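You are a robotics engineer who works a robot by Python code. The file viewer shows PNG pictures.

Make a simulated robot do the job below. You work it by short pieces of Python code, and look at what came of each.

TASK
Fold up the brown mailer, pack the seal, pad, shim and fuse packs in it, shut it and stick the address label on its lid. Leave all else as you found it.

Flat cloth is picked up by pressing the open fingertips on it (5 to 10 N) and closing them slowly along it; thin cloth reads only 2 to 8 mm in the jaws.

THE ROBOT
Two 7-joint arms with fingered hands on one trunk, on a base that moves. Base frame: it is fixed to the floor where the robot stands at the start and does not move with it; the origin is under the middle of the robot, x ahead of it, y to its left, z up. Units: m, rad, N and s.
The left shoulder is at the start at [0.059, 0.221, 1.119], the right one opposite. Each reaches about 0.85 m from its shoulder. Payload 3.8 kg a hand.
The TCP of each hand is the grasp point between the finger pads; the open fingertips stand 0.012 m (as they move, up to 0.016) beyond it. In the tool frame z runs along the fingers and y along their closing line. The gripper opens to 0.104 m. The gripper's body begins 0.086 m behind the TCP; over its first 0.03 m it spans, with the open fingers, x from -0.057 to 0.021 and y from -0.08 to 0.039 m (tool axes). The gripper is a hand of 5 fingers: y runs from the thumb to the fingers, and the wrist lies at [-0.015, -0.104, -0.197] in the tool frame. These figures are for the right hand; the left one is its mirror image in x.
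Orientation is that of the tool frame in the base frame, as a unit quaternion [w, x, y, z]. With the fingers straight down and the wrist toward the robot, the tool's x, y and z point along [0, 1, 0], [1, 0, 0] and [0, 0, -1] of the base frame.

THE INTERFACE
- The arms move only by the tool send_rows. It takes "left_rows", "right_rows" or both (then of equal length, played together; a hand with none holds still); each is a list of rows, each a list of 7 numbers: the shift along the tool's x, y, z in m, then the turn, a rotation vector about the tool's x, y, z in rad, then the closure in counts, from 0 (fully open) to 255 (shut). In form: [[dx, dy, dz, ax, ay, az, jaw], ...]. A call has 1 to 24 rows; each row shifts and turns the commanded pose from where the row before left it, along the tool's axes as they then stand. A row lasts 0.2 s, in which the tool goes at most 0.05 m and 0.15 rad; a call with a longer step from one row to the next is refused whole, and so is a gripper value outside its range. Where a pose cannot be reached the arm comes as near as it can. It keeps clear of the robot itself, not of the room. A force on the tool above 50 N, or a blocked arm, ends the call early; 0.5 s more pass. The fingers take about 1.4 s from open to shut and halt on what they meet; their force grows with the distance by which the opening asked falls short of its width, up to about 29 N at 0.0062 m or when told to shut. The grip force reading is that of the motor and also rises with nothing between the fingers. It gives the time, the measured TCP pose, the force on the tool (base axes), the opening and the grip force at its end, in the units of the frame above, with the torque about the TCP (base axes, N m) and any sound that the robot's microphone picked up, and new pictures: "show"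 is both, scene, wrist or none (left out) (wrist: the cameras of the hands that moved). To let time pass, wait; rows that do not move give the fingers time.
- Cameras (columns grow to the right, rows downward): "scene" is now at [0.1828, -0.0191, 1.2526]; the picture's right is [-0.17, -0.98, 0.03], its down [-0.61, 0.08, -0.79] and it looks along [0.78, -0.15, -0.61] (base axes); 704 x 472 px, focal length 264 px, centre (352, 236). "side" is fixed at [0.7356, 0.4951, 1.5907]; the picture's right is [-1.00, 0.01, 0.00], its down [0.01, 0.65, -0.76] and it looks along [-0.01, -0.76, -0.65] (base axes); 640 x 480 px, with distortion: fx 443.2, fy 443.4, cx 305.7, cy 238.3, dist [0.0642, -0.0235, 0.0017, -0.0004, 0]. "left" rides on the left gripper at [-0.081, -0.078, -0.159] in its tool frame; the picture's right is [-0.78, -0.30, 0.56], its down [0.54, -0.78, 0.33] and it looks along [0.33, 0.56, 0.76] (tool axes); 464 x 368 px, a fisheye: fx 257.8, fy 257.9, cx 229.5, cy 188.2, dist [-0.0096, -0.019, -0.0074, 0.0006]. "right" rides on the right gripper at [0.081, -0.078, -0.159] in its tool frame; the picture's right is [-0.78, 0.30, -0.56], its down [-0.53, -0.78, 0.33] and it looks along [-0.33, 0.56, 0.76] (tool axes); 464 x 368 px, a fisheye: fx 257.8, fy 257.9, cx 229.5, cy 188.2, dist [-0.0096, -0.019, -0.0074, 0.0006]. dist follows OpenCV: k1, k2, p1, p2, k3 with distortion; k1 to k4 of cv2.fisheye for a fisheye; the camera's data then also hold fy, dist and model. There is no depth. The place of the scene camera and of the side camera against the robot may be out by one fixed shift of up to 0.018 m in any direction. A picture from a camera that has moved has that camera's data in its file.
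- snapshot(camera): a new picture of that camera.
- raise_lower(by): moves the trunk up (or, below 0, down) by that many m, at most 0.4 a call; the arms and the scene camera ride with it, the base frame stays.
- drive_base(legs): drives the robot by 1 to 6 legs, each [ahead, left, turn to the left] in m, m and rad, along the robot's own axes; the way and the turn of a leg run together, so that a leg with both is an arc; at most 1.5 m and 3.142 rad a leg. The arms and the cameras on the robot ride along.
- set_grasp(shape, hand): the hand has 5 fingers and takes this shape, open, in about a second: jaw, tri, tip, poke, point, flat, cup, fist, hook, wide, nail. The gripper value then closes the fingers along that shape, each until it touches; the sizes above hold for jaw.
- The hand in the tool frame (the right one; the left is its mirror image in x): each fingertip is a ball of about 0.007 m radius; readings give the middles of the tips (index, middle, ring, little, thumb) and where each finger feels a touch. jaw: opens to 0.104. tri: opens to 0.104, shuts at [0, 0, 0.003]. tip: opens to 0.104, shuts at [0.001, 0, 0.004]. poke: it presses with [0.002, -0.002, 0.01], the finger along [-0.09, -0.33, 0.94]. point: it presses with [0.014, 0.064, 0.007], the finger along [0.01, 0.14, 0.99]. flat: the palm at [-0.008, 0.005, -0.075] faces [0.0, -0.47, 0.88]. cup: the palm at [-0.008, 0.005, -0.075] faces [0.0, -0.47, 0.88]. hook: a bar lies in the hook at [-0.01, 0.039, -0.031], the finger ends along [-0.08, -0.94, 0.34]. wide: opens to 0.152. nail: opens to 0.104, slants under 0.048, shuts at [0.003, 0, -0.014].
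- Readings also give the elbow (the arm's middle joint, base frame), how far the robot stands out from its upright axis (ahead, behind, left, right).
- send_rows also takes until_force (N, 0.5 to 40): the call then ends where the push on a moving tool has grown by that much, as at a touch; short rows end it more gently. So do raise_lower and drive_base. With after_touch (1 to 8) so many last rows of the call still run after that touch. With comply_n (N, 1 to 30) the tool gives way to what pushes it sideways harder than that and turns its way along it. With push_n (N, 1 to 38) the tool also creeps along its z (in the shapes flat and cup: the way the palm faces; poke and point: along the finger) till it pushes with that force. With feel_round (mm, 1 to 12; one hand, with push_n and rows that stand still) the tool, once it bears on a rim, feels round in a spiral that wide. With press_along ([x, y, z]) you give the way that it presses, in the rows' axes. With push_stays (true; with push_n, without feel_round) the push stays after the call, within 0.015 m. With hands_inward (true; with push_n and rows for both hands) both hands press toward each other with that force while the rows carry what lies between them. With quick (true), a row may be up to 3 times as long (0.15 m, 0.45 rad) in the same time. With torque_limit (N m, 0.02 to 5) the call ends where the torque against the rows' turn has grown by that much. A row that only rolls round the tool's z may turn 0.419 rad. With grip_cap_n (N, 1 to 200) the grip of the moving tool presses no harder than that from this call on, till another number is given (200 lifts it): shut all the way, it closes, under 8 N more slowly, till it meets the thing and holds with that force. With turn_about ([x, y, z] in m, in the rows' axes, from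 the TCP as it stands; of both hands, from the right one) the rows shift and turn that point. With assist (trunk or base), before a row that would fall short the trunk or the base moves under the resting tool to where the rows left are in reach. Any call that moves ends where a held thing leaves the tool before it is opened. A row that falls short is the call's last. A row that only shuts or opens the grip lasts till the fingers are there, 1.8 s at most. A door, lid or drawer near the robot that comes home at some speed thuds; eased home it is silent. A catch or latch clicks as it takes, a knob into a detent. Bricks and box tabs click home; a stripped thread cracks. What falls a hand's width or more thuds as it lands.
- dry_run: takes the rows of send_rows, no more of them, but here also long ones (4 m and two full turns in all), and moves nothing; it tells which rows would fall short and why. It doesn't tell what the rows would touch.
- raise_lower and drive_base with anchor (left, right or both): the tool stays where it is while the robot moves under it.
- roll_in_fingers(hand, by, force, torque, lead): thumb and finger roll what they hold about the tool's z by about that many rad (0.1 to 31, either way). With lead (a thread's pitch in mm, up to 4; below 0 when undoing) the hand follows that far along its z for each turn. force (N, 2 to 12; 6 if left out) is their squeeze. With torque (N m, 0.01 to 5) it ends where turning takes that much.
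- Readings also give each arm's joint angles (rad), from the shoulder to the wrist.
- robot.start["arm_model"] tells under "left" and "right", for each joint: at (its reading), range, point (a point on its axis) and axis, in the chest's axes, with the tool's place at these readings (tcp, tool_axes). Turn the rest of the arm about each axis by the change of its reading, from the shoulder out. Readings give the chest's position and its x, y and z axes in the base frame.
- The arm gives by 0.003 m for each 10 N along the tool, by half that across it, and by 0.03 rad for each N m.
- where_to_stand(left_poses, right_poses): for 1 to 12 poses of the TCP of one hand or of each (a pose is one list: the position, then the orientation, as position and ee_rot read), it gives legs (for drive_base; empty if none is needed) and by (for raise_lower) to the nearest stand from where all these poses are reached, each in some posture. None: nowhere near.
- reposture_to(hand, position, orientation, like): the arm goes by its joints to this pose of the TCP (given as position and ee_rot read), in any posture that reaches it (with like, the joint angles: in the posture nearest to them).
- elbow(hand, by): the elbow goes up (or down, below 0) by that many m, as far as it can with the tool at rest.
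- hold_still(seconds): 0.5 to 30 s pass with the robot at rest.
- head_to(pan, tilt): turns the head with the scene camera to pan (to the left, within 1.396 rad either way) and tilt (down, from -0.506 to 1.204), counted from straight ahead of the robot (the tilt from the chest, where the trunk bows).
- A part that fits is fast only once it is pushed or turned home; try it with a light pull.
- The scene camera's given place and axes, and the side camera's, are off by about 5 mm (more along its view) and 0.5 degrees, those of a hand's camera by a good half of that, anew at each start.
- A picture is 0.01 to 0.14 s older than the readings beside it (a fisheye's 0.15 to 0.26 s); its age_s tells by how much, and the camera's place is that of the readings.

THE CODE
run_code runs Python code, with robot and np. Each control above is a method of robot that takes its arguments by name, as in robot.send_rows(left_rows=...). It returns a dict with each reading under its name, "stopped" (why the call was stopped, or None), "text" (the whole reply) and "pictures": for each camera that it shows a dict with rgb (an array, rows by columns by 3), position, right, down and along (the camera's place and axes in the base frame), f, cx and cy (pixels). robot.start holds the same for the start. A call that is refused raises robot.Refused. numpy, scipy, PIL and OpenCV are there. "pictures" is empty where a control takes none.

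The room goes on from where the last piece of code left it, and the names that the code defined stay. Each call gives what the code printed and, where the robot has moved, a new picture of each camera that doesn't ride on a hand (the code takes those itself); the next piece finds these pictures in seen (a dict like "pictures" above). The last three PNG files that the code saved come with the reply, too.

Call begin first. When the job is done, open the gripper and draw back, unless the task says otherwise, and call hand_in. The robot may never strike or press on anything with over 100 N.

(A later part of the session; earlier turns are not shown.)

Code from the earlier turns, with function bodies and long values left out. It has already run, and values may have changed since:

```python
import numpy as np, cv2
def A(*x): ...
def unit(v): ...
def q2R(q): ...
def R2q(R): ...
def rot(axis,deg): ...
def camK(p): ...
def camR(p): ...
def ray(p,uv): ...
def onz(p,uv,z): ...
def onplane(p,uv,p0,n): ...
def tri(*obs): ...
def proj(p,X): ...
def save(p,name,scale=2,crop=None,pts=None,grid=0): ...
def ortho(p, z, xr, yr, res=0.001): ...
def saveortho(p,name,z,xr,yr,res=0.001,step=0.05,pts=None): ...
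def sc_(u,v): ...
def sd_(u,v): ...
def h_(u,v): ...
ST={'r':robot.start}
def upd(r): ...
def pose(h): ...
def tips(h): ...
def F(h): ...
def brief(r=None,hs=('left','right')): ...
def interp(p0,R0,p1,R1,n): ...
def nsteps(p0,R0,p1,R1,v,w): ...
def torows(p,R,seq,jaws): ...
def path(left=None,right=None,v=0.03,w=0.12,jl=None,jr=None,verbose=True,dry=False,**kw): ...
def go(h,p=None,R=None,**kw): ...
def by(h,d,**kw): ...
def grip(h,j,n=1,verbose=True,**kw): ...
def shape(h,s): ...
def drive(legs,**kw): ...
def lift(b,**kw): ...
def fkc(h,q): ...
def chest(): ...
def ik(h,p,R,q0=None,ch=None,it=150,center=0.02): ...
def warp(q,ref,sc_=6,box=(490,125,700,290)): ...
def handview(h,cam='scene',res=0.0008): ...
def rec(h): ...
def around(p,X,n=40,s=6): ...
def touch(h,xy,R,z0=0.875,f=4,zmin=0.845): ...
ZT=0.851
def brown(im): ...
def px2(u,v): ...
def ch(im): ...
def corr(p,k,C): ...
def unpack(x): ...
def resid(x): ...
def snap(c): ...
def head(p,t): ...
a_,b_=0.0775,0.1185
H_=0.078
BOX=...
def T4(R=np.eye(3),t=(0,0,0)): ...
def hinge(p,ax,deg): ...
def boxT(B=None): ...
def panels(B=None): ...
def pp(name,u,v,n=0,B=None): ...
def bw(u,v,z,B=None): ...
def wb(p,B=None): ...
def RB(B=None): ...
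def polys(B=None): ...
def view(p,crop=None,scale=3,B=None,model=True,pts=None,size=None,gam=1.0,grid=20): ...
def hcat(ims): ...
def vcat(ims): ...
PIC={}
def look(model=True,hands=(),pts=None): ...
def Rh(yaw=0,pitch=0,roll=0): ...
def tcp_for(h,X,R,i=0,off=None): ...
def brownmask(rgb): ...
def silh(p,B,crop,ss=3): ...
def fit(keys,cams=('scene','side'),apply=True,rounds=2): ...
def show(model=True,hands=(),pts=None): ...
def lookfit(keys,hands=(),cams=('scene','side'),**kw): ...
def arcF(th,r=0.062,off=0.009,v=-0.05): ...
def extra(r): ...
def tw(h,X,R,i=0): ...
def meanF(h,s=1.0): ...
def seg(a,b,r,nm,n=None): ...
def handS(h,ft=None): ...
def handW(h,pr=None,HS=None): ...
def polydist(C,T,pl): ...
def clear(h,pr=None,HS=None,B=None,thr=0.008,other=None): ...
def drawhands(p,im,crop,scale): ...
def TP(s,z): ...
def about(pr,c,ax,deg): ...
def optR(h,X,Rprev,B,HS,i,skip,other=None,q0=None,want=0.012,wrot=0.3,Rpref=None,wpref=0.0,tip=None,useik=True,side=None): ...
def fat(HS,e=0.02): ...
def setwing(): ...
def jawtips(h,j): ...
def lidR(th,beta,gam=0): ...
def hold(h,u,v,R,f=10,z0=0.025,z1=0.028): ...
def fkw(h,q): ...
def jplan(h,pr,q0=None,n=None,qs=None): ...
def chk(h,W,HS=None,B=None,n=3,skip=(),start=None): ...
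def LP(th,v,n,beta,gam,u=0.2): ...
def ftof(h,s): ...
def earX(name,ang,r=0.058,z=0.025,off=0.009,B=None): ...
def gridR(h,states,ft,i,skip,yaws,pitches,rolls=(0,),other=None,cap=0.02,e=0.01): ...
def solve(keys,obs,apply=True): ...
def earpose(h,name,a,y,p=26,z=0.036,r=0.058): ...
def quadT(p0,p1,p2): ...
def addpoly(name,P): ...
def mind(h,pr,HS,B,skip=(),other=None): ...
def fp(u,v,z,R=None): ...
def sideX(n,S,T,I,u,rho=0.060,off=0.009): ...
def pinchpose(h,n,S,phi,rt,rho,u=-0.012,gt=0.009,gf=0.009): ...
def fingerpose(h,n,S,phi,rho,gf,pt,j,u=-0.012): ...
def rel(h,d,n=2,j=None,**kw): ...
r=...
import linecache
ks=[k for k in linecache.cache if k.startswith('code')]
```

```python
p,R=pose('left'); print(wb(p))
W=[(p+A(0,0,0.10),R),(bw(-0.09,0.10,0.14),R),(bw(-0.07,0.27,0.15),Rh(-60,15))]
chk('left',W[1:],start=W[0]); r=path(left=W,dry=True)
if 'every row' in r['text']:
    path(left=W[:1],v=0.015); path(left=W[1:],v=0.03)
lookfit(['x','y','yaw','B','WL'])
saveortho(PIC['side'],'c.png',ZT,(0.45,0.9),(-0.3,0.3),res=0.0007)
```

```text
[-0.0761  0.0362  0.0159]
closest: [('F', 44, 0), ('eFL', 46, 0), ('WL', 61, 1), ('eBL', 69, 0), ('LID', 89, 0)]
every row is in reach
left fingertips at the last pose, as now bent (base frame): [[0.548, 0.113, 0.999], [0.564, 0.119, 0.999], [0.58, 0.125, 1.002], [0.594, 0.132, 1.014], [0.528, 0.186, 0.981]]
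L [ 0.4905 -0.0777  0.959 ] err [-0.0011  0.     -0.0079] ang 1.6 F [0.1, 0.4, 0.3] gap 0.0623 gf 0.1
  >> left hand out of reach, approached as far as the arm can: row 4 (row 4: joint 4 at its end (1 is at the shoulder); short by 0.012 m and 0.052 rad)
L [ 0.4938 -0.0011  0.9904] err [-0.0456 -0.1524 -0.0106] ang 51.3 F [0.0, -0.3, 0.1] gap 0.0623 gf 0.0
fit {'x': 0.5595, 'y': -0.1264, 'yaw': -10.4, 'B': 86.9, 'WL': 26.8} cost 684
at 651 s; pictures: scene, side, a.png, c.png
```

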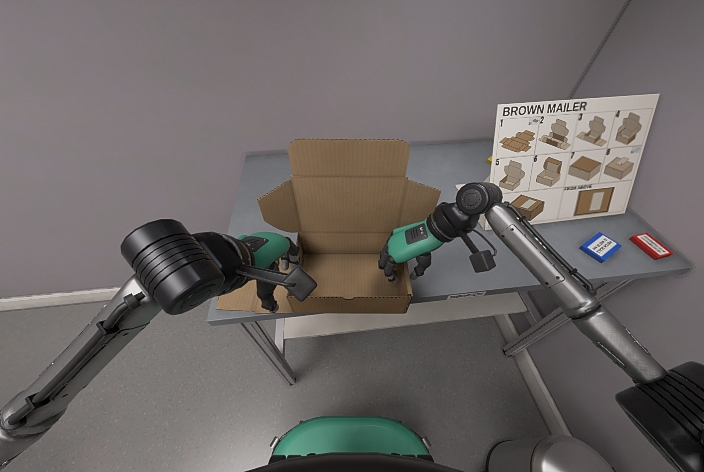

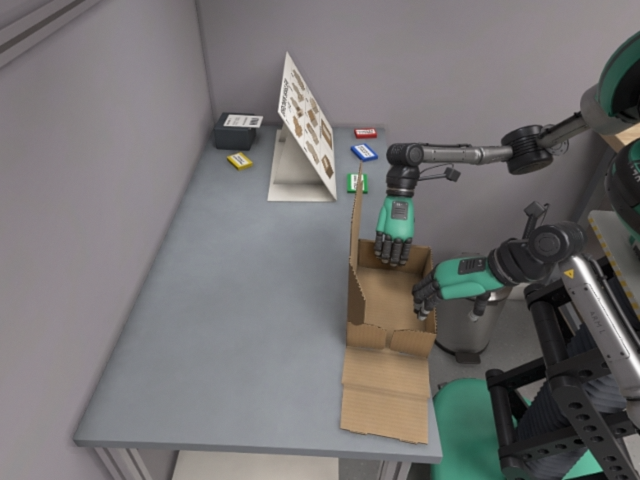

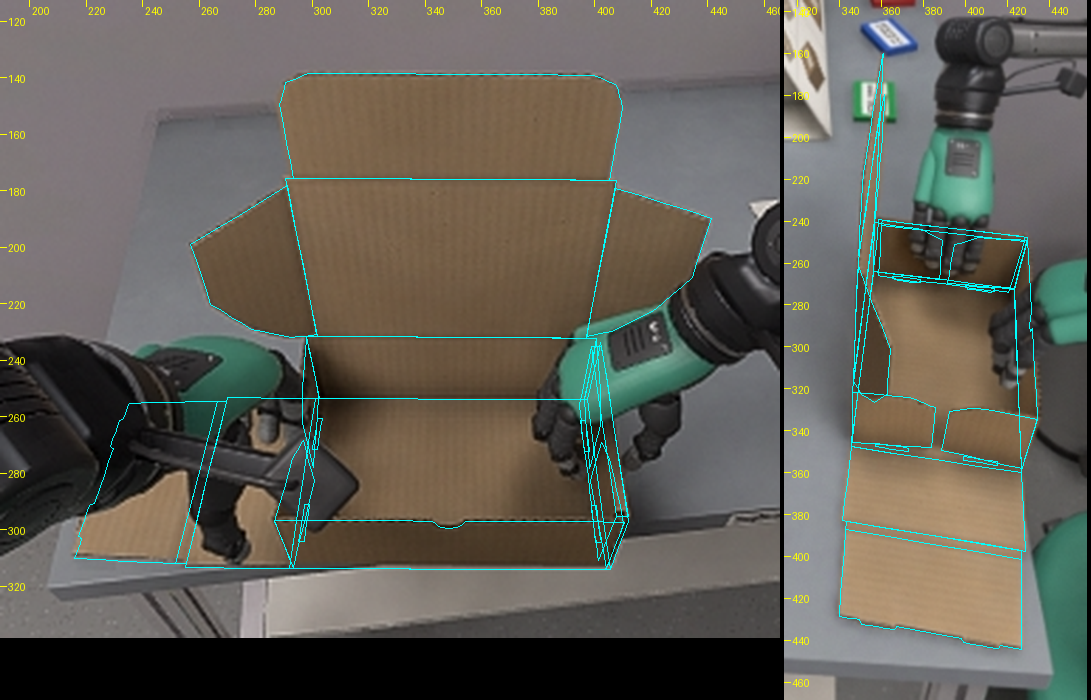

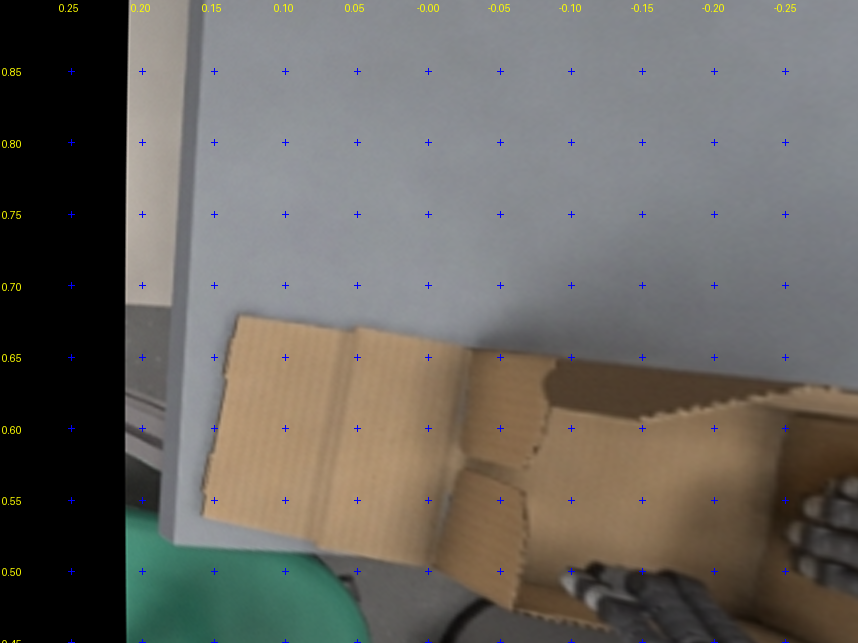

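```python
W=[(bw(-0.06,0.22,0.14),Rh(-40,0)),(bw(-0.04,0.36,0.15),Rh(-70,15))]
chk('left',W); r=path(left=W,dry=True)
if 'every row' in r['text']: path(left=W,v=0.03)
p,R=pose('right'); print(wb(p))
Bn=dict(BOX,x=0.600,y=-0.052,yaw=-3.4)
P1=bw(*wb(p),Bn); R1=RB(Bn)@RB().T@R
r=path(right=[(p+A(0,0,0.002),R),(P1+A(0,0,0.002),R1),(P1,R1)],dry=True)
```

```text
closest: [('WL', 47, 0), ('eFL', 52, 0), ('F', 58, 0), ('eBL', 78, 0), ('LID', 96, 0)]
every row is in reach
left fingertips at the last pose, as now bent (base frame): [[0.589, 0.194, 1.008], [0.606, 0.197, 1.008], [0.622, 0.201, 1.011], [0.637, 0.204, 1.023], [0.582, 0.27, 0.989]]
L [0.5896 0.2362 1.0027] err [0.0045 0.0013 0.0017] ang 0.5 F [-1.2, -0.2, -0.5] gap 0.0623 gf 0.1
[-0.0115 -0.1142  0.0449]
every row is in reach
right fingertips at the last pose, as now bent (base frame): [[0.577, -0.147, 0.891], [0.594, -0.148, 0.891], [0.611, -0.148, 0.895], [0.625, -0.147, 0.907], [0.581, -0.187, 0.895]]
at 653 s; pictures: scene, side
```

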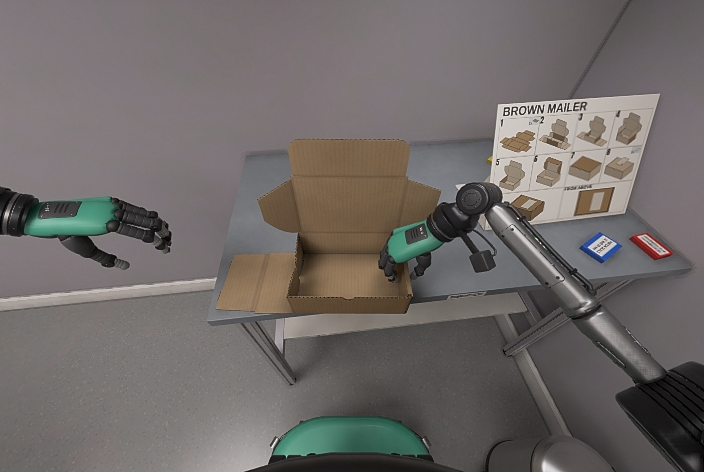

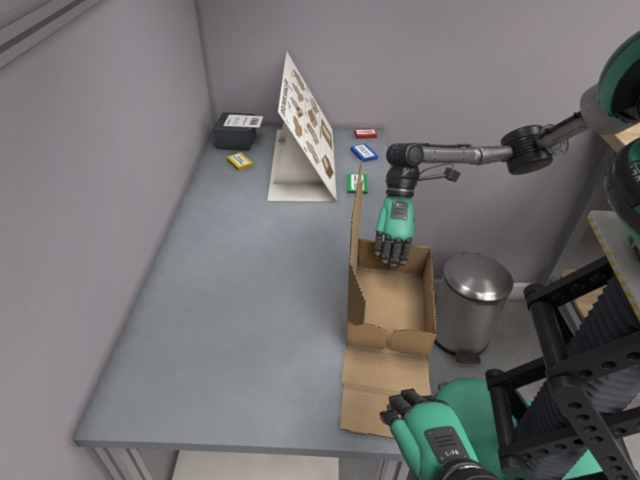

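```python
r=grip('right',255,n=2,grip_cap_n=10); 
p,R=pose('right')
P1=bw(*wb(p),Bn); R1=RB(Bn)@RB().T@R
path(right=[(p+A(0,0,0.0015),R),(P1+A(0,0,0.0015),R1),(P1,R1)],v=0.008,w=0.03)
BOX.update(Bn)
lookfit(['x','y','yaw','B','WL'])
saveortho(PIC['scene'],'c.png',ZT,(0.45,0.9),(-0.3,0.3),res=0.0007)
```

```text
R [0.5273, -0.237, 0.8959] F [-0.9, 0.1, -0.8] gap 0.0083 gf 9.5 jaw q [0.424, 0.531, -0.529, 1.744, 1.133, -1.491, -0.976]
  >> left_mean force: [-0.13, -0.23, 0.01]
  >> right_mean force: [0.11, 0.08, 0.12]
  >> right_touch: [[0.0057, 0.0042, 0.0043], [-0.01, 0.0032, 0.0047], [-0.0272, 0.0021, 0.0006], -, [-0.0004, -0.0059, 0.0017]]
  >> right_touch: [[0.0059, 0.0035, 0.0041], [-0.0104, 0.0035, 0.0045], [-0.0268, 0.0013, 0.001], -, [-0.0001, -0.0053, 0.0021]]
R [ 0.5828 -0.167   0.8962] err [ 0.0013 -0.0013  0.0003] ang 0.3 F [0.2, -0.3, 0.6] gap 0.0057 gf 10.0
fit {'x': 0.607, 'y': -0.055, 'yaw': -7.4, 'B': 86.9, 'WL': 27.7} cost 501
at 658 s; pictures: scene, side, a.png, c.png
```

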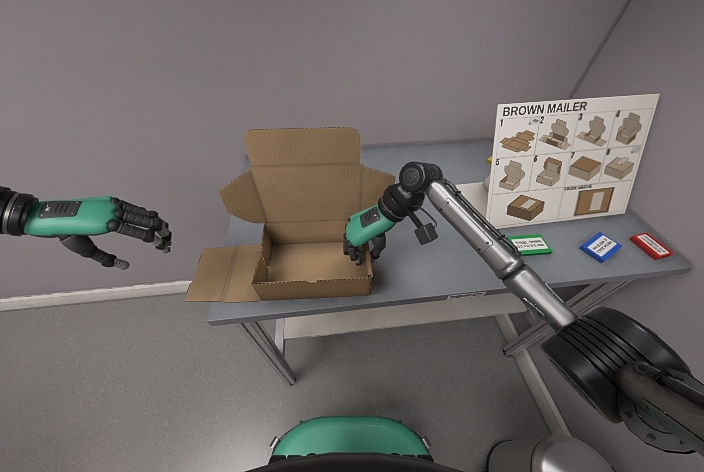

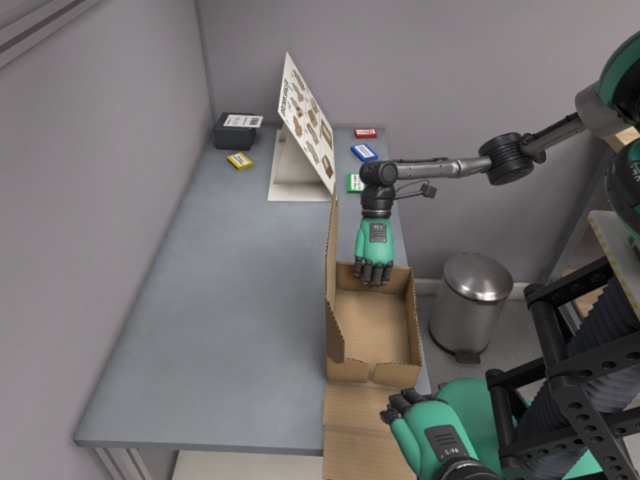

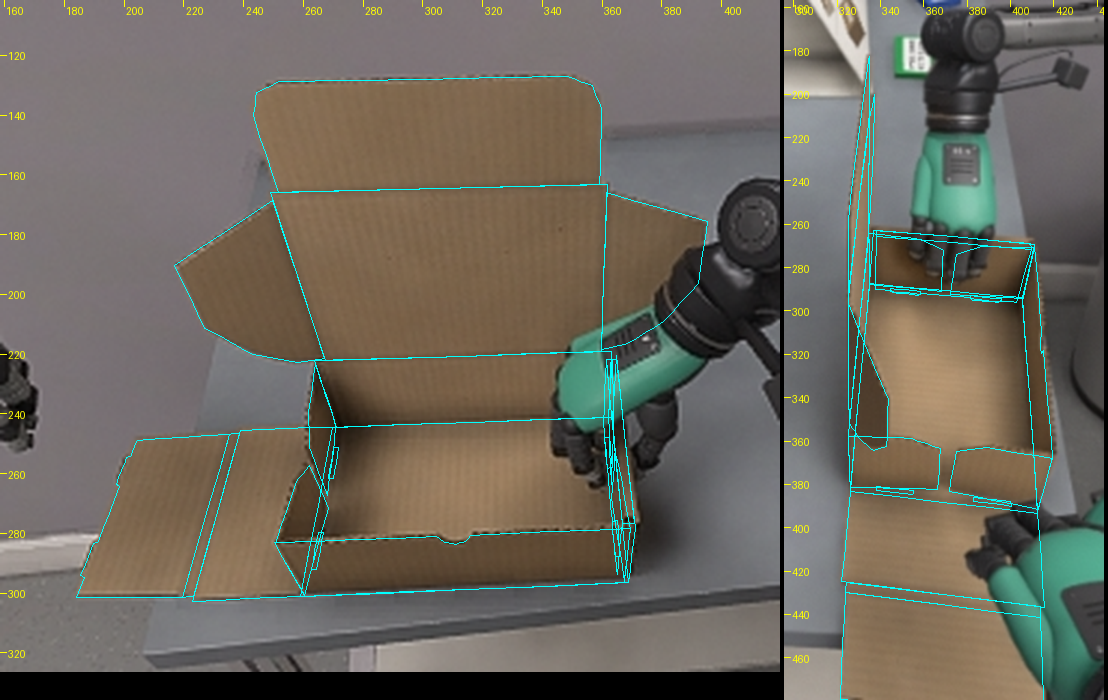

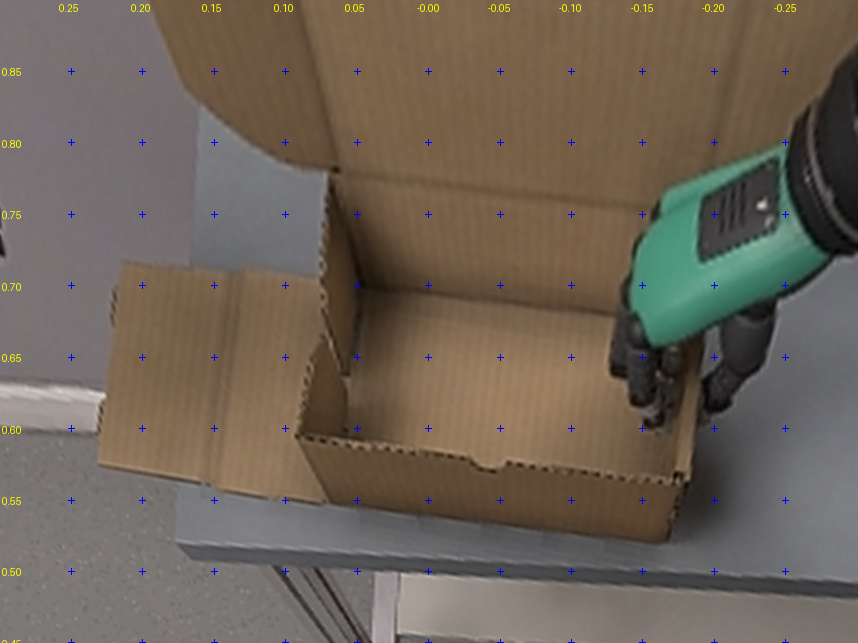

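```python
grip('right',120,n=2,grip_cap_n=200,verbose=False)
p,R=pose('right'); path(right=[(p+A(0,0,0.075),R)],v=0.015)
lookfit(['x','y','yaw','B','WL'])
def basepose(): return A(ST['r']['robot x, y, heading'])
def driveto(x,y,h,**kw):
    b=basepose(); d=rot([0,0,1],-np.degrees(b[2]))@A(x-b[0],y-b[1],0); dh=h-b[2]
    # an arc: chord is rotated by half the turn
    d=rot([0,0,1],-np.degrees(dh)/2)@d
    if abs(dh)>1e-3: d=d*(dh/2)/np.sin(dh/2)
    print('leg',d[:2],dh); return drive([[float(d[0]),float(d[1]),float(dh)]],**kw)
t=bw(-0.435,0.0,0); print(t,basepose())
print(clear('right',thr=0.05)); print(clear('left',thr=0.05))
```

```text
R [ 0.5824 -0.1679  0.9726] err [-0.0003 -0.0007  0.0011] ang 0.0 F [0.5, -0.2, 0.3] gap 0.0528 gf 0.0
fit {'x': 0.607, 'y': -0.056, 'yaw': -7.3, 'B': 86.9, 'WL': 27.8} cost 510
[ 0.1755 -0.0007  0.851 ] [ 0.1418 -0.0524 -0.178 ]
LID:palm 34,lit1 41,lit2 43 | TUCK:palm 39,lit1 49 | WR:palm 38,lit1 48 | eFR:idx3 43,mid3 49 | eBR:ring3 48,mid3 49 | SR:idx3 43,mid3 44,thumb3 44 | TR:idx3 38,mid3 38,ring3 42 | IR:idx3 38,mid3 38,ring3 42 | other:mid1-idx2 277
other:idx2-mid1 277
at 661 s; pictures: scene, side, a.png
```

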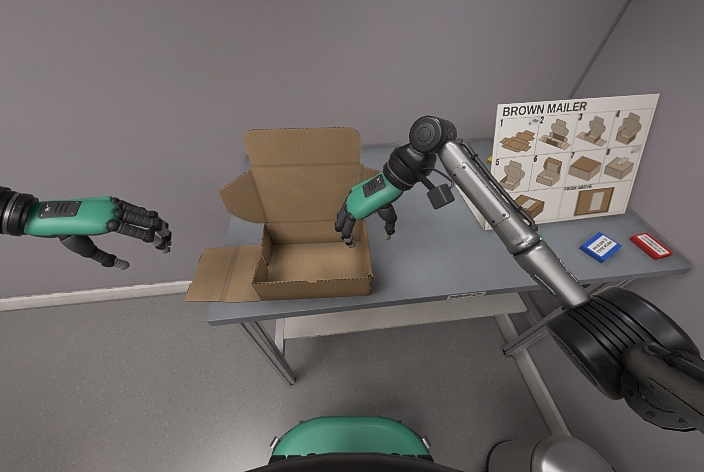

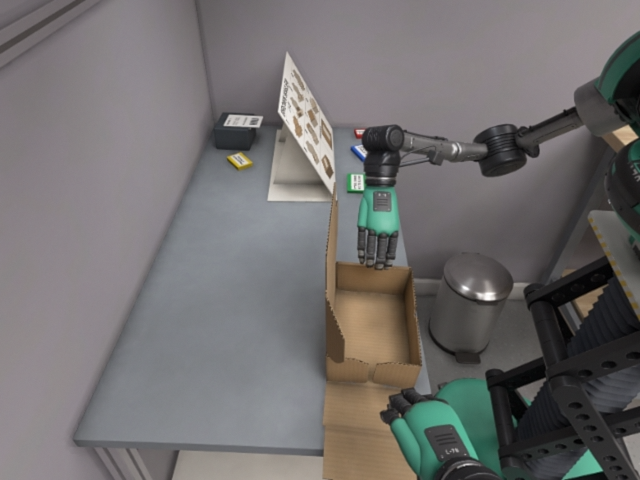

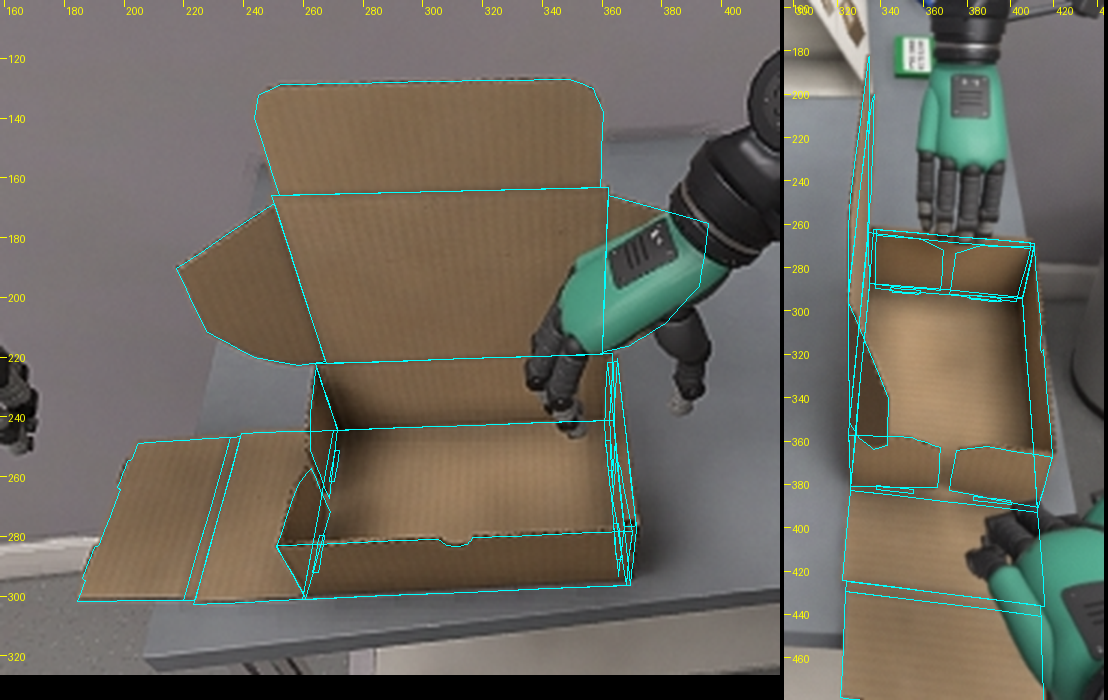

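```python
p,R=pose('right'); r=path(right=[(p+RB()@A(-0.04,-0.08,0.0),R)],dry=True)
path(right=[(p+RB()@A(-0.04,-0.08,0.0),R)],v=0.03)
driveto(0.172,0.0,np.radians(-7.3))
lookfit(['x','y','yaw','B','WL'])
for j,pt,v in ((40,-4,-0.035),(40,0,-0.035),(60,-4,-0.045),(20,-4,-0.03)):
    ft=jawtips('right',j); R=Rh(90,pt); pr=(bw(-0.005,v,0.0105)-R@ft[1],R)
    print(j,pt,v,clear('right',pr,handS('right',ft),thr=0.02), wb(pr[0]), ik('right',*pr)[1:4])
```

```text
every row is in reach
right fingertips at the last pose, as now bent (base frame): [[0.528, -0.206, 0.964], [0.545, -0.208, 0.964], [0.561, -0.208, 0.968], [0.577, -0.205, 0.98], [0.53, -0.277, 0.971]]
R [ 0.5332 -0.2423  0.9685] err [ 0.0006 -0.0001 -0.0041] ang 0.2 F [-0.8, -0.1, -0.2] gap 0.0533 gf 0.1
leg [0.0219 0.0564] 0.050590964604413924
base [0.1727, -0.0001, -0.125] [0.496, 0.381, 0.567, 0.434]
fit {'x': 0.607, 'y': -0.0569, 'yaw': -7.3, 'B': 86.9, 'WL': 27.5} cost 515
40 -4 -0.035 base:idx3 -1,mid3 -1,ring3 3 | eFR:thumb1 -3,thumb2 2,thumb3 16 | eBR:thumb1 15,thumb2 20 | SR:thumb1 -12,thumb2 -5,thumb3 9 | TR:thumb1 -12,thumb2 -3 | IR:thumb1 -6,thumb2 3,thumb3 17 | table:idx3 2 | other:mid1-idx2 339 [-0.0158 -0.0858  0.0172] (np.float64(1.0225798283458654e-08), np.float64(2.5025413423827865e-06), np.float64(0.773803570382938))
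40 0 -0.035 base:idx3 -1,mid3 0,ring3 3 | eFR:thumb1 -3,thumb2 6,thumb3 16 | eBR:thumb1 16 | SR:thumb1 -10,thumb2 -1,thumb3 10 | TR:thumb1 -10,thumb2 4 | IR:thumb1 -4,thumb2 7,thumb3 18 | table:idx3 2 | other:mid1-idx2 341 [-0.0158 -0.0862  0.0137] (np.float64(1.1144251859912931e-08), np.float64(2.6792088658454807e-06), np.float64(0.7922343226232762))
60 -4 -0.045 base:idx3 -1,mid3 0,ring3 3 | eFR:thumb1 1,thumb2 8,thumb3 17 | eBR:thumb1 18 | SR:thumb1 -8,thumb2 1,thumb3 11 | TR:thumb1 -8,thumb2 2 | IR:thumb1 0,thumb2 9,thumb3 19 | table:idx3 2 | other:mid1-idx2 345 [-0.0158 -0.0917  0.017 ] (np.float64(1.0478362465431313e-08), np.float64(2.5562582001626557e-06), np.float64(0.7723669775306798))
20 -4 -0.03 base:idx3 -1,mid3 0,ring3 3 | eFR:thumb1 -3,thumb2 2,thumb3 18 | eBR:thumb1 15,thumb2 20 | SR:thumb1 -12,thumb2 -5,thumb3 12 | TR:thumb1 -12,thumb2 -4 | IR:thumb1 -6,thumb2 3 | table:idx3 2 | other:mid1-idx2 335 [-0.0158 -0.0849  0.0174] (np.float64(1.0192711226890207e-08), np.float64(2.495687220353214e-06), np.float64(0.773876304330412))
at 664 s; pictures: scene, side, a.png
```

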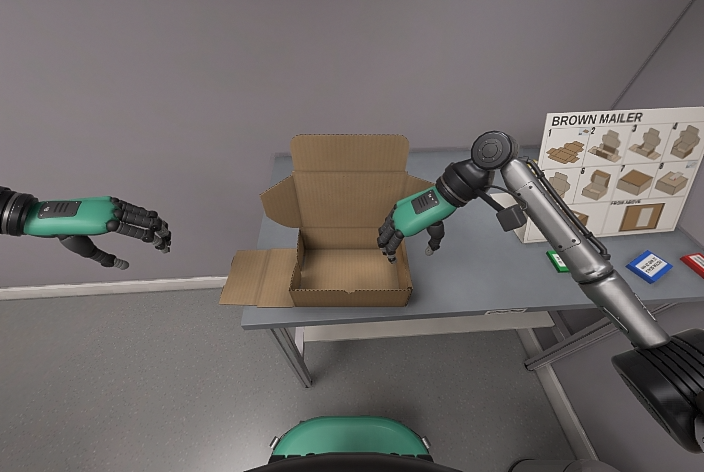

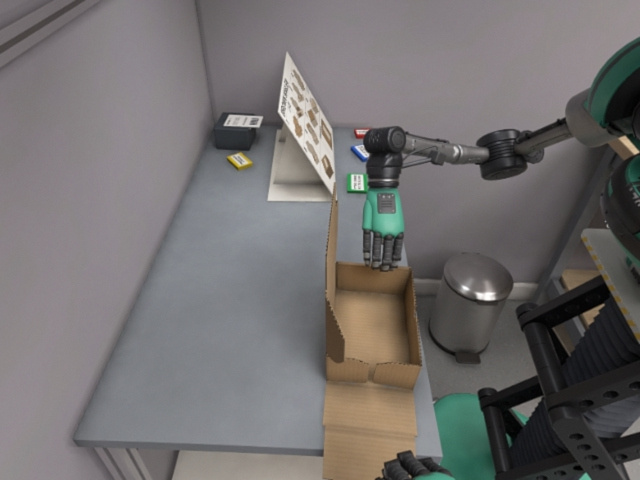

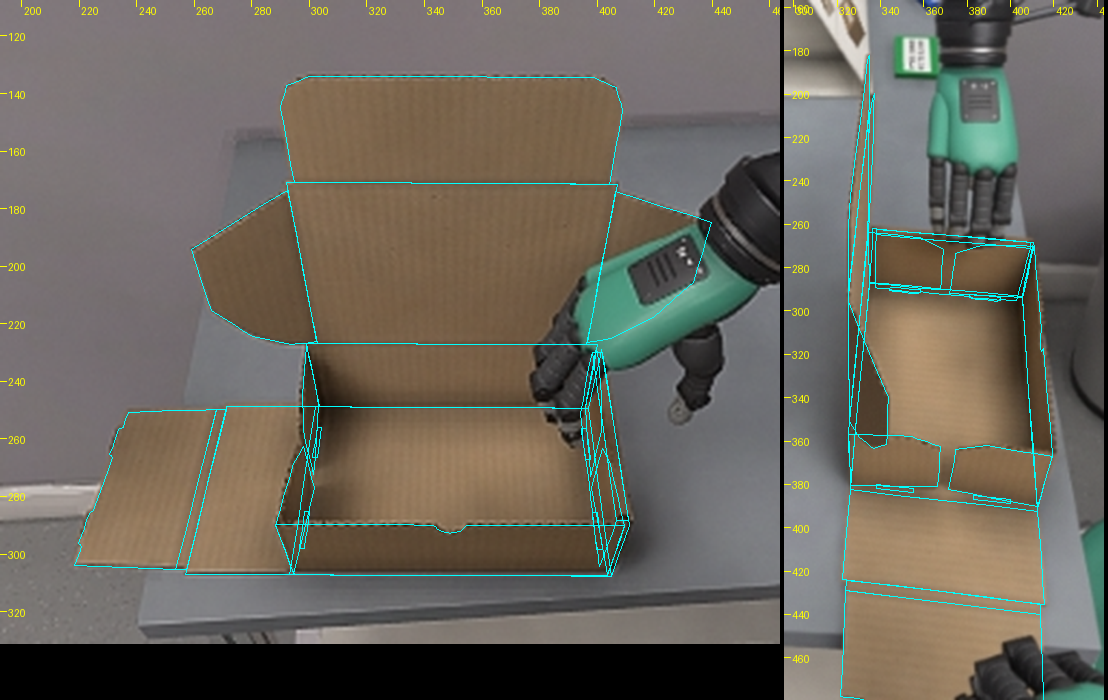

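```python
for j,yaw,pt,u,v in ((100,90,-4,-0.005,-0.07),(60,90,-4,-0.005,-0.062),(235,90,-4,-0.005,-0.035),(235,90,-10,-0.005,-0.04),(235,75,-8,-0.0,-0.04),(200,90,-8,-0.005,-0.025)):
    ft=jawtips('right',j); R=Rh(yaw,pt); pr=(bw(u,v,0.0105)-R@ft[1],R)
    print(j,yaw,pt,v,clear('right',pr,handS('right',ft),thr=0.02), wb(pr[0]), np.round(ik('right',*pr)[1:4],3))
```

```text
100 90 -4 -0.07 base:idx3 -1,mid3 0,ring3 3 | eFR:thumb1 13 | eBR:palm 20 | SR:thumb1 5,thumb2 16,thumb3 20 | TR:thumb1 5,thumb2 16,palm 17 | IR:thumb1 12,palm 17 | table:idx3 2 | other:mid1-idx2 365 [-0.0159 -0.1085  0.0166] [0.    0.    0.768]
60 90 -4 -0.062 base:idx3 -1,mid3 0,ring3 3 | eFR:thumb1 15 | SR:thumb1 7,thumb2 18 | TR:thumb1 7,palm 17,thumb2 19 | IR:thumb1 14,palm 17 | table:idx3 2 | other:mid1-idx2 361 [-0.0158 -0.1087  0.017 ] [0.    0.    0.768]
235 90 -4 -0.035 base:idx3 -1,mid3 0,thumb3 2 | table:idx3 2 | other:palm-idx2 311 [-0.016  -0.0458  0.0152] [0.    0.    0.787]
235 90 -10 -0.04 base:idx3 -1,mid3 0,ring3 3 | table:idx3 2 | other:palm-idx2 309 [-0.016  -0.0503  0.0163] [0.   0.   0.75]
235 75 -8 -0.04 base:idx3 -1,mid3 -1,ring3 3 | table:idx3 2 | other:palm-idx2 308 [-0.0133 -0.0473  0.0159] [0.    0.    0.797]
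200 90 -8 -0.025 base:idx3 -1,mid3 0,ring3 3 | table:idx3 2 | other:palm-idx2 303 [-0.016  -0.0426  0.0168] [0.    0.    0.763]
at 664 s; pictures: none, as the robot has not moved
```

```python
grip('right',235,verbose=False)
R=Rh(90,-6); ft=A(ST['r']['right_fingertips']); P=bw(-0.005,-0.04,0.0105)-R@ft[1]; u_,v_,_=wb(P)
W=[(bw(u_,v_,0.125),R),(bw(u_,v_,0.03),R)]; chk('right',W); r=path(right=W,dry=True)
if 'every row' in r['text']: hold('right',u_,v_,R,f=15,z0=0.125)
shape('left','point'); ft=A(ST['r']['left_fingertips']); print(ft)
def wingX(n,a,r=0.055,h=0.085,off=0.009,B=None):
    s=1 if n=='L' else -1; B=dict(B or BOX); B['W'+n]=a; return pp('W'+n,a_+H_+h,s*(0.107+r),off,B),B
for yaw,pt in ((-10,40),(-20,30),(-30,30),(-20,50),(0,60)):
    R=Rh(yaw,pt); out=[]
    for a in (38,0,-38):
        X,B=wingX('L',a); pr=(X-R@ft[0],R); out.append((a,clear('left',pr,B=B),np.round(ik('left',*pr)[1:4],2)))
    print(yaw,pt,out)
```

```text
closest: [('base', 13, 1), ('table', 16, 1), ('TR', 21, 1), ('IR', 21, 1), ('eFR', 25, 1)]
every row is in reach
right fingertips at the last pose, as now bent (base frame): [[0.58, -0.093, 0.875], [0.597, -0.096, 0.875], [0.613, -0.096, 0.878], [0.629, -0.095, 0.891], [0.583, -0.116, 0.879]]
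hold [-0.0161 -0.0464  0.0141] [-0.2  0.2 17.4]
[[-0.0144  0.0653 -0.0017]
 [ 0.01   -0.0069 -0.0549]
 [ 0.025  -0.0092 -0.0583]
 [ 0.0368 -0.0105 -0.0608]
 [-0.0174  0.0336 -0.027 ]]
-10 40 [(38, 'WL:idx3 -1,idx2 3 | other:thumb2-palm 146', array([0.  , 0.  , 0.22])), (0, 'WL:idx3 -1,idx2 5 | other:thumb2-palm 164', array([0.  , 0.  , 0.31])), (-38, 'WL:idx3 -1,idx2 5 | other:cam-palm 149', array([0.  , 0.  , 0.42]))]
-20 30 [(38, 'WL:idx3 -1,idx2 0 | other:idx3-palm 152', array([0. , 0. , 0.2])), (0, 'WL:idx3 0,idx2 2 | other:idx3-palm 172', array([0.  , 0.  , 0.31])), (-38, 'WL:idx3 0,idx2 3 | other:thumb2-palm 177', array([0.  , 0.  , 0.43]))]
-30 30 [(38, 'WL:idx3 -1,idx2 0,idx1 8 | other:idx3-palm 152', array([0.  , 0.  , 0.29])), (0, 'WL:idx3 0,idx2 2 | other:idx3-palm 172', array([0.  , 0.  , 0.41])), (-38, 'WL:idx3 0,idx2 3 | other:idx3-palm 178', array([0.  , 0.  , 0.53]))]
-20 50 [(38, 'WL:idx3 -1,idx2 3 | other:thumb2-palm 151', array([0.  , 0.  , 0.39])), (0, 'WL:idx3 0,idx2 8 | other:thumb2-palm 170', array([0.  , 0.  , 0.49])), (-38, 'WL:idx3 0 | other:cam-palm 167', array([0. , 0. , 0.6]))]
0 60 [(38, 'WL:idx3 -1,idx2 8 | other:cam-palm 129', array([0.  , 0.  , 0.48])), (0, 'WL:idx3 0 | other:cam-palm 113', array([0.  , 0.  , 0.56])), (-38, 'WL:idx3 0 | other:cam-palm 84', array([0.  , 0.  , 0.57]))]
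at 673 s; pictures: scene, side
```

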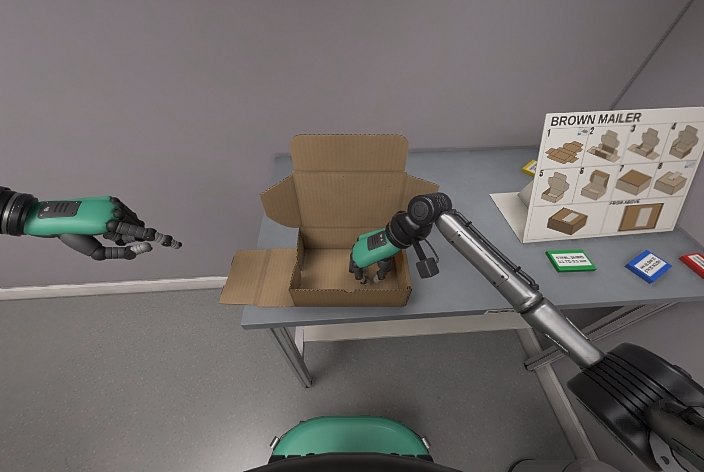

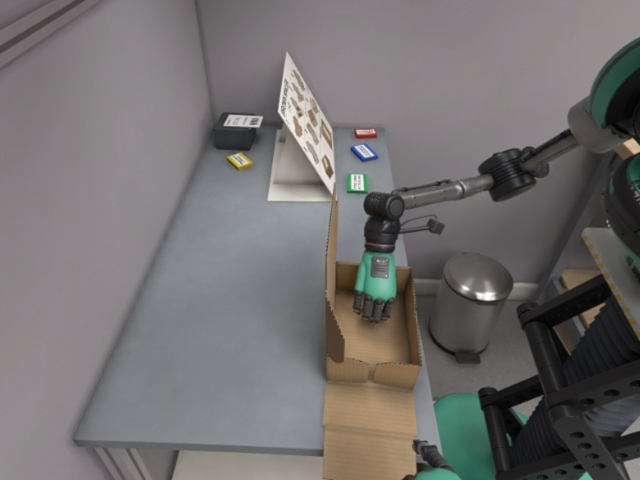

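```python
R=Rh(-15,50)
W=[(bw(-0.01,0.22,0.17)-R@ft[0],R),(bw(0.03,0.155,0.16)-R@ft[0],R)]
WP=[(wingX('L',a,h=0.078)[0]-R@ft[0],R) for a in (30,15,0,-15,-30)]
chk('left',W); r=path(left=W+WP,dry=True)
if 'every row' in r['text']:
    path(left=W,v=0.025)
    for w in WP: path(left=[w],v=0.005,verbose=False); f,t=meanF('left',0.5); print(f@RB(),t)
BOX['WL']=-25
lookfit(['x','y','yaw','B','LID','WL'])
```

```text
closest: [('WL', 16, 1), ('LID', 63, 1), ('eFL', 71, 1), ('F', 74, 1), ('eBL', 82, 1)]
every row is in reach
left fingertips at the last pose, as now bent (base frame): [[0.732, 0.088, 1.006], [0.66, 0.144, 0.986], [0.663, 0.159, 0.986], [0.664, 0.172, 0.987], [0.693, 0.1, 0.998]]
  >> right_still pressing with: 15
  >> right_touch: [[0.0104, 0.011, 0.0123], -, -, -, -]
L [0.6235 0.1227 0.9597] err [-0.0008  0.0009 -0.0002] ang 0.4 F [0.2, 0.4, -0.2] gap 0.0963 gf 0.0
[0.0082 0.1724 0.26  ] None
[-0.852  -0.4318 -0.09  ] [[-0.0094, 0.0692, 0.0055], None, None, None, None]
[-1.0148 -0.3417  0.04  ] [[-0.0105, 0.0683, 0.0057], None, None, None, None]
[-0.9023  0.1969  0.38  ] [[-0.0099, 0.0685, 0.0051], None, None, None, None]
[-0.9931  0.276   0.28  ] [[-0.0112, 0.0688, 0.0054], None, None, None, None]
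fit {'x': 0.6072, 'y': -0.056, 'yaw': -7.3, 'B': 84.0, 'LID': -4.3, 'WL': -14.3} cost 1136
at 687 s; pictures: scene, side, a.png
```

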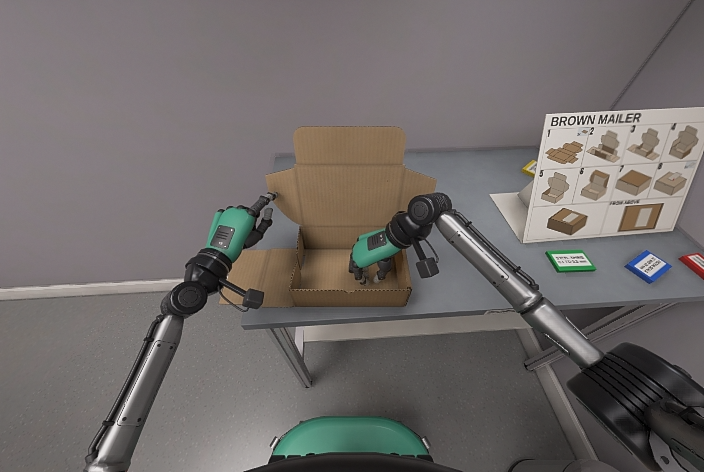

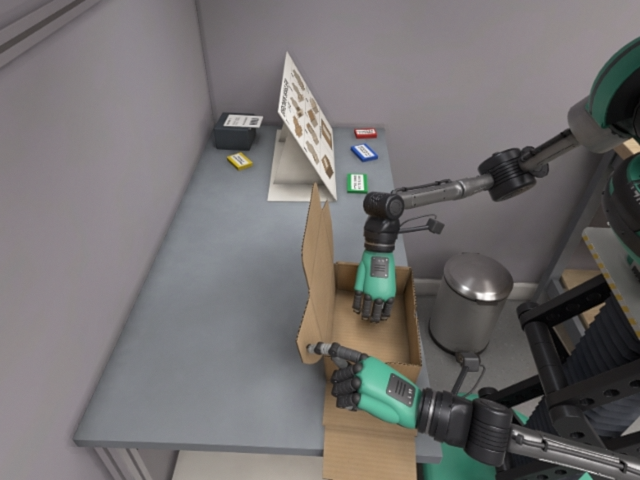

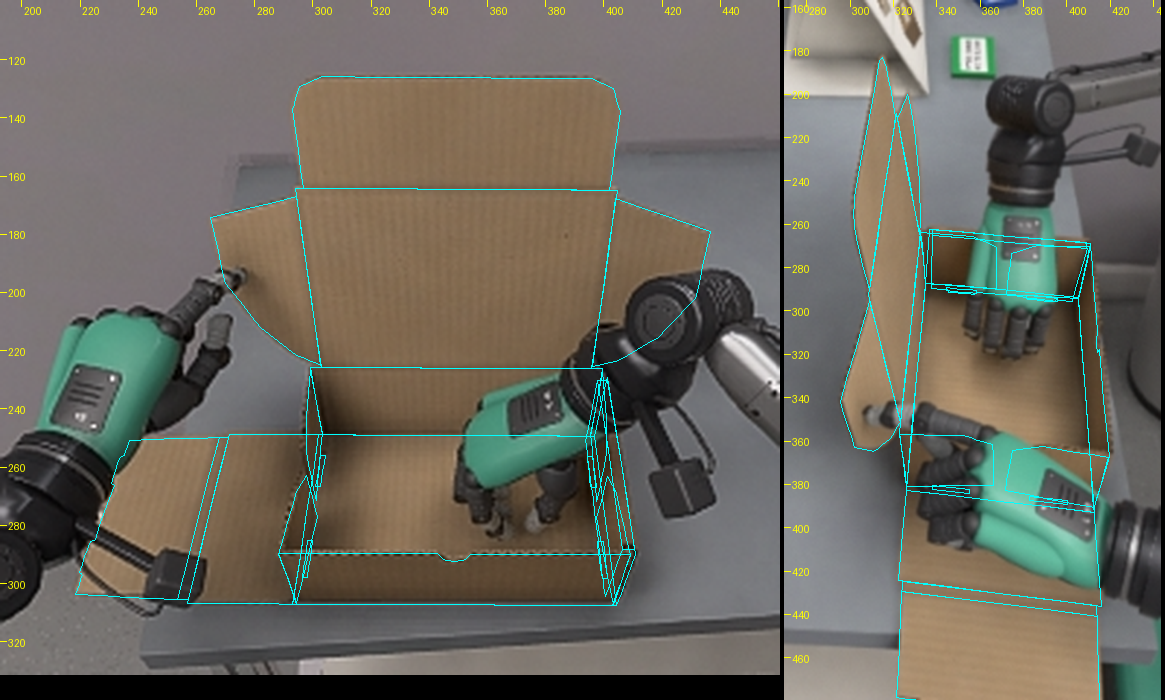

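```python
p,R=pose('left')
path(left=[(p+RB()@A(0.02,-0.004,-0.002),R)],v=0.005); print(meanF('left',0.5))
lookfit(['B','LID','WL'])
path(left=[W[1]],v=0.008); 
BOX.update(WL=5,B=86,LID=-1)
lookfit(['x','y','yaw','B','LID','WL','F'],hands=('left','right'))
```

```text
>> left_touch: [[-0.0171, 0.0683, 0.0053], -, -, -, -]
  >> right_still pressing with: 15
  >> right_touch: [[0.0102, 0.0122, 0.0108], -, -, -, -]
L [0.7166 0.1117 0.9541] err [-0.0013  0.0001 -0.0011] ang 0.0 F [-1.0, 1.7, -0.3] gap 0.0962 gf 0.0
(array([-1.31,  1.05, -0.4 ]), [[-0.0181, 0.0672, 0.0049], None, None, None, None])
fit {'B': 84.3, 'LID': -10.0, 'WL': -28.5} cost 1308
  >> right_still pressing with: 15
  >> right_touch: [[0.0106, 0.0113, 0.0119], -, -, -, -]
L [0.627  0.1204 0.9605] err [ 0.0027 -0.0014  0.0006] ang 0.3 F [-0.1, 0.1, -0.4] gap 0.0002 gf 0.1
fit {'x': 0.6097, 'y': -0.0571, 'yaw': -7.4, 'B': 85.4, 'LID': -2.9, 'WL': -7.1, 'F': 86.3} cost 834
at 691 s; pictures: scene, side, a.png, b.png
```

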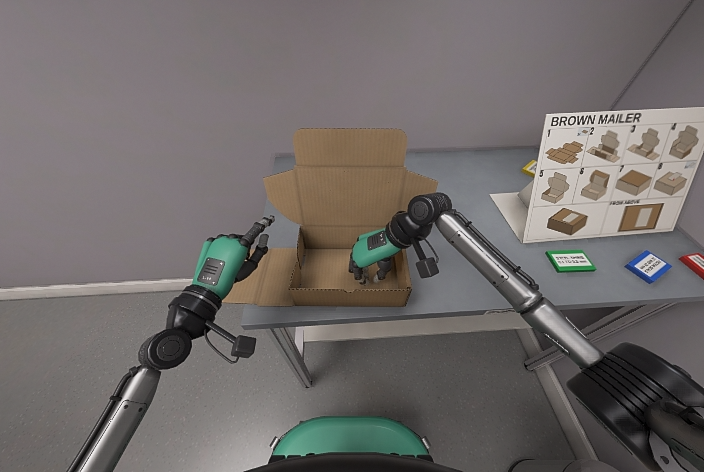

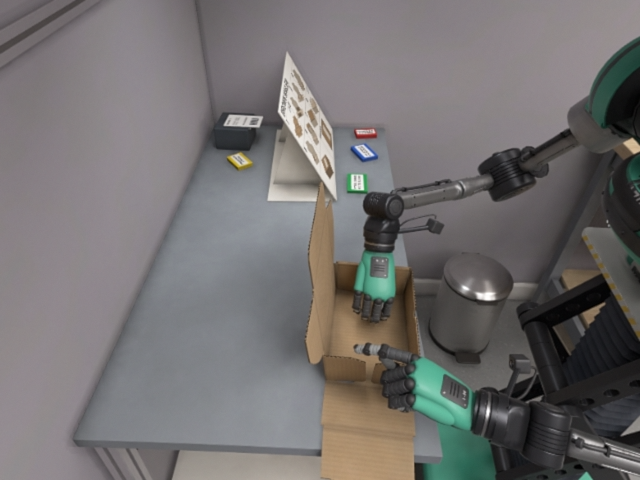

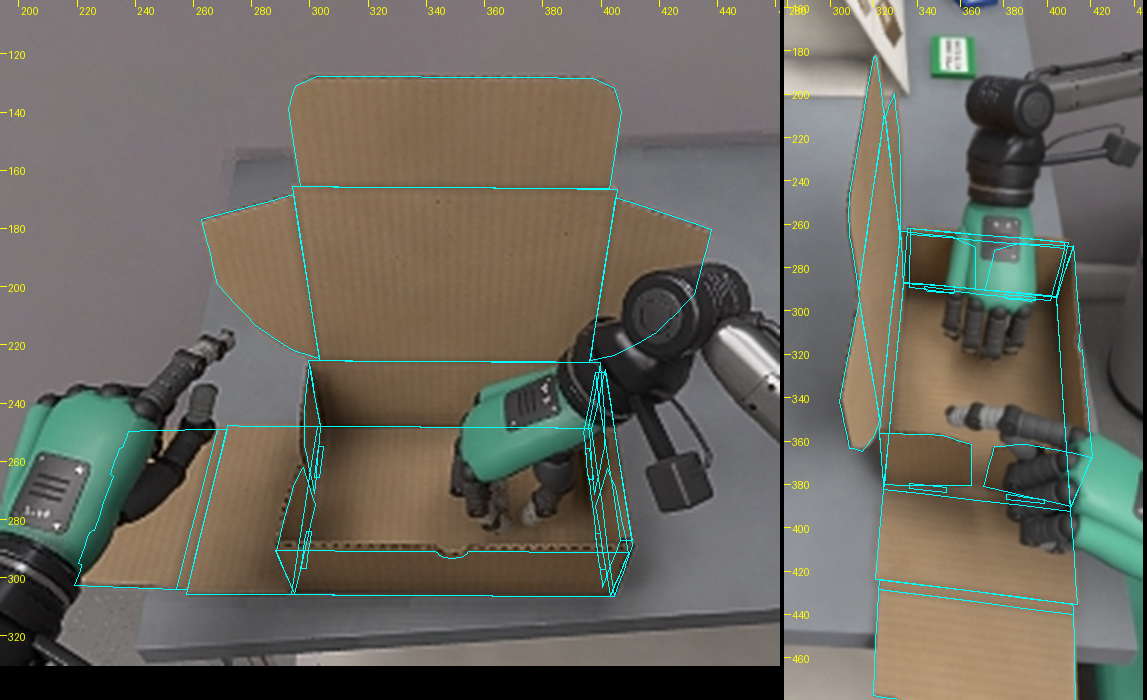

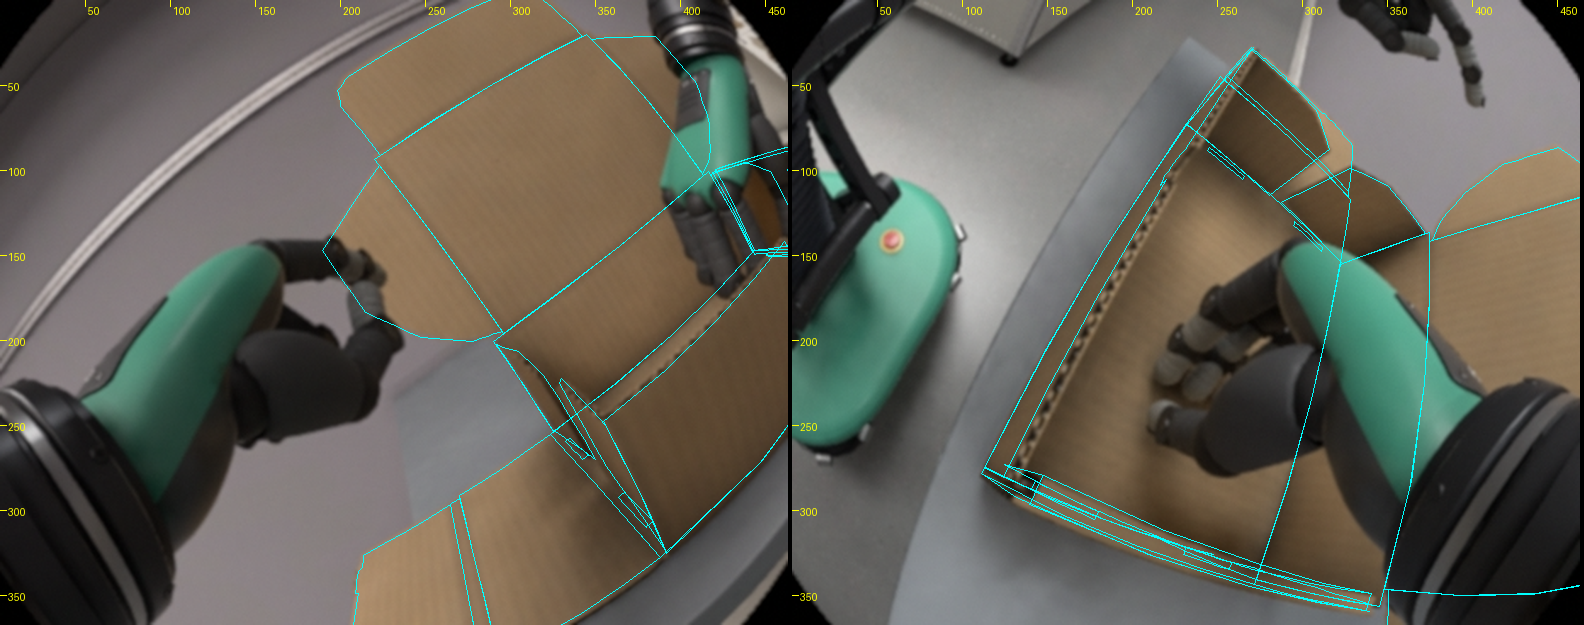

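```python
BOX.update(F=90,x=0.608)
R=Rh(-60,30); 
W=[(bw(-0.03,0.27,0.13),R)]; chk('left',W); path(left=W,v=0.03)
shape('left','nail'); grip('left',150,verbose=False); ft=A(ST['r']['left_fingertips']); print(ft)
R=Rh(-86,30)
W=[tw('left',bw(-0.03,0.305,0.05),R,4),tw('left',bw(-0.03,0.305,-0.011),R,4),tw('left',bw(-0.03,0.264,-0.011),R,4)]
chk('left',W); print(clear('left',W[-1])); print(bw(-0.03,0.264,-0.011))
r=path(left=W,dry=True)
if 'every row' in r['text']:
    path(left=W[:1]); path(left=W[1:],v=0.006,until_force=3)
lookfit(['x','y','yaw','B'],hands=('left','right'))
```

```text
closest: [('WL', 72, 0), ('LID', 89, 0), ('eBL', 92, 0), ('eFL', 96, 0), ('F', 102, 0)]
  >> right_still pressing with: 15
  >> right_touch: [[0.0102, 0.0116, 0.0121], -, -, -, -]
L [0.612  0.215  0.9782] err [-0.001   0.0005 -0.0028] ang 0.1 F [0.5, 0.2, -0.4] gap 0.0002 gf 0.0
[[-0.0025  0.029  -0.0139]
 [ 0.0091 -0.0039 -0.0466]
 [ 0.0243 -0.0076 -0.0546]
 [ 0.0364 -0.0081 -0.0606]
 [-0.0019 -0.0279 -0.015 ]]
closest: [('table', -28, 1), ('IL', -1, 2), ('TL', 8, 2), ('SL', 13, 2), ('base', 74, 2)]
IL:thumb2 -1,thumb3 3,mid2 4 | table:thumb2 -28 | other:idx2-mid1 184
[0.6123 0.2086 0.84  ]
every row is in reach
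left fingertips at the last pose, as now bent (base frame): [[0.608, 0.159, 0.869], [0.621, 0.203, 0.882], [0.638, 0.209, 0.887], [0.649, 0.212, 0.892], [0.611, 0.21, 0.841]]
  >> right_still pressing with: 15
  >> right_touch: [[0.0102, 0.0121, 0.0124], -, -, -, -]
L [0.6161 0.217  0.9035] err [-0.0015 -0.0005  0.0015] ang 0.4 F [-0.5, 0.8, -0.5] gap 0.0438 gf 0.0
  >> left_touch: [-, -, -, -, [0.0024, -0.0396, -0.0337]]
  >> right_still pressing with: 15
  >> right_touch: [[0.01, 0.0123, 0.0109], [-0.0071, 0.0092, 0.0119], -, -, -]
L [0.6134 0.1772 0.8421] err [0.0011 0.0004 0.0011] ang 0.3 F [0.3, 0.5, -0.4] gap 0.0438 gf 0.0
fit {'x': 0.6084, 'y': -0.0566, 'yaw': -7.6, 'B': 85.1} cost 910
at 702 s; pictures: scene, side, a.png, b.png
```

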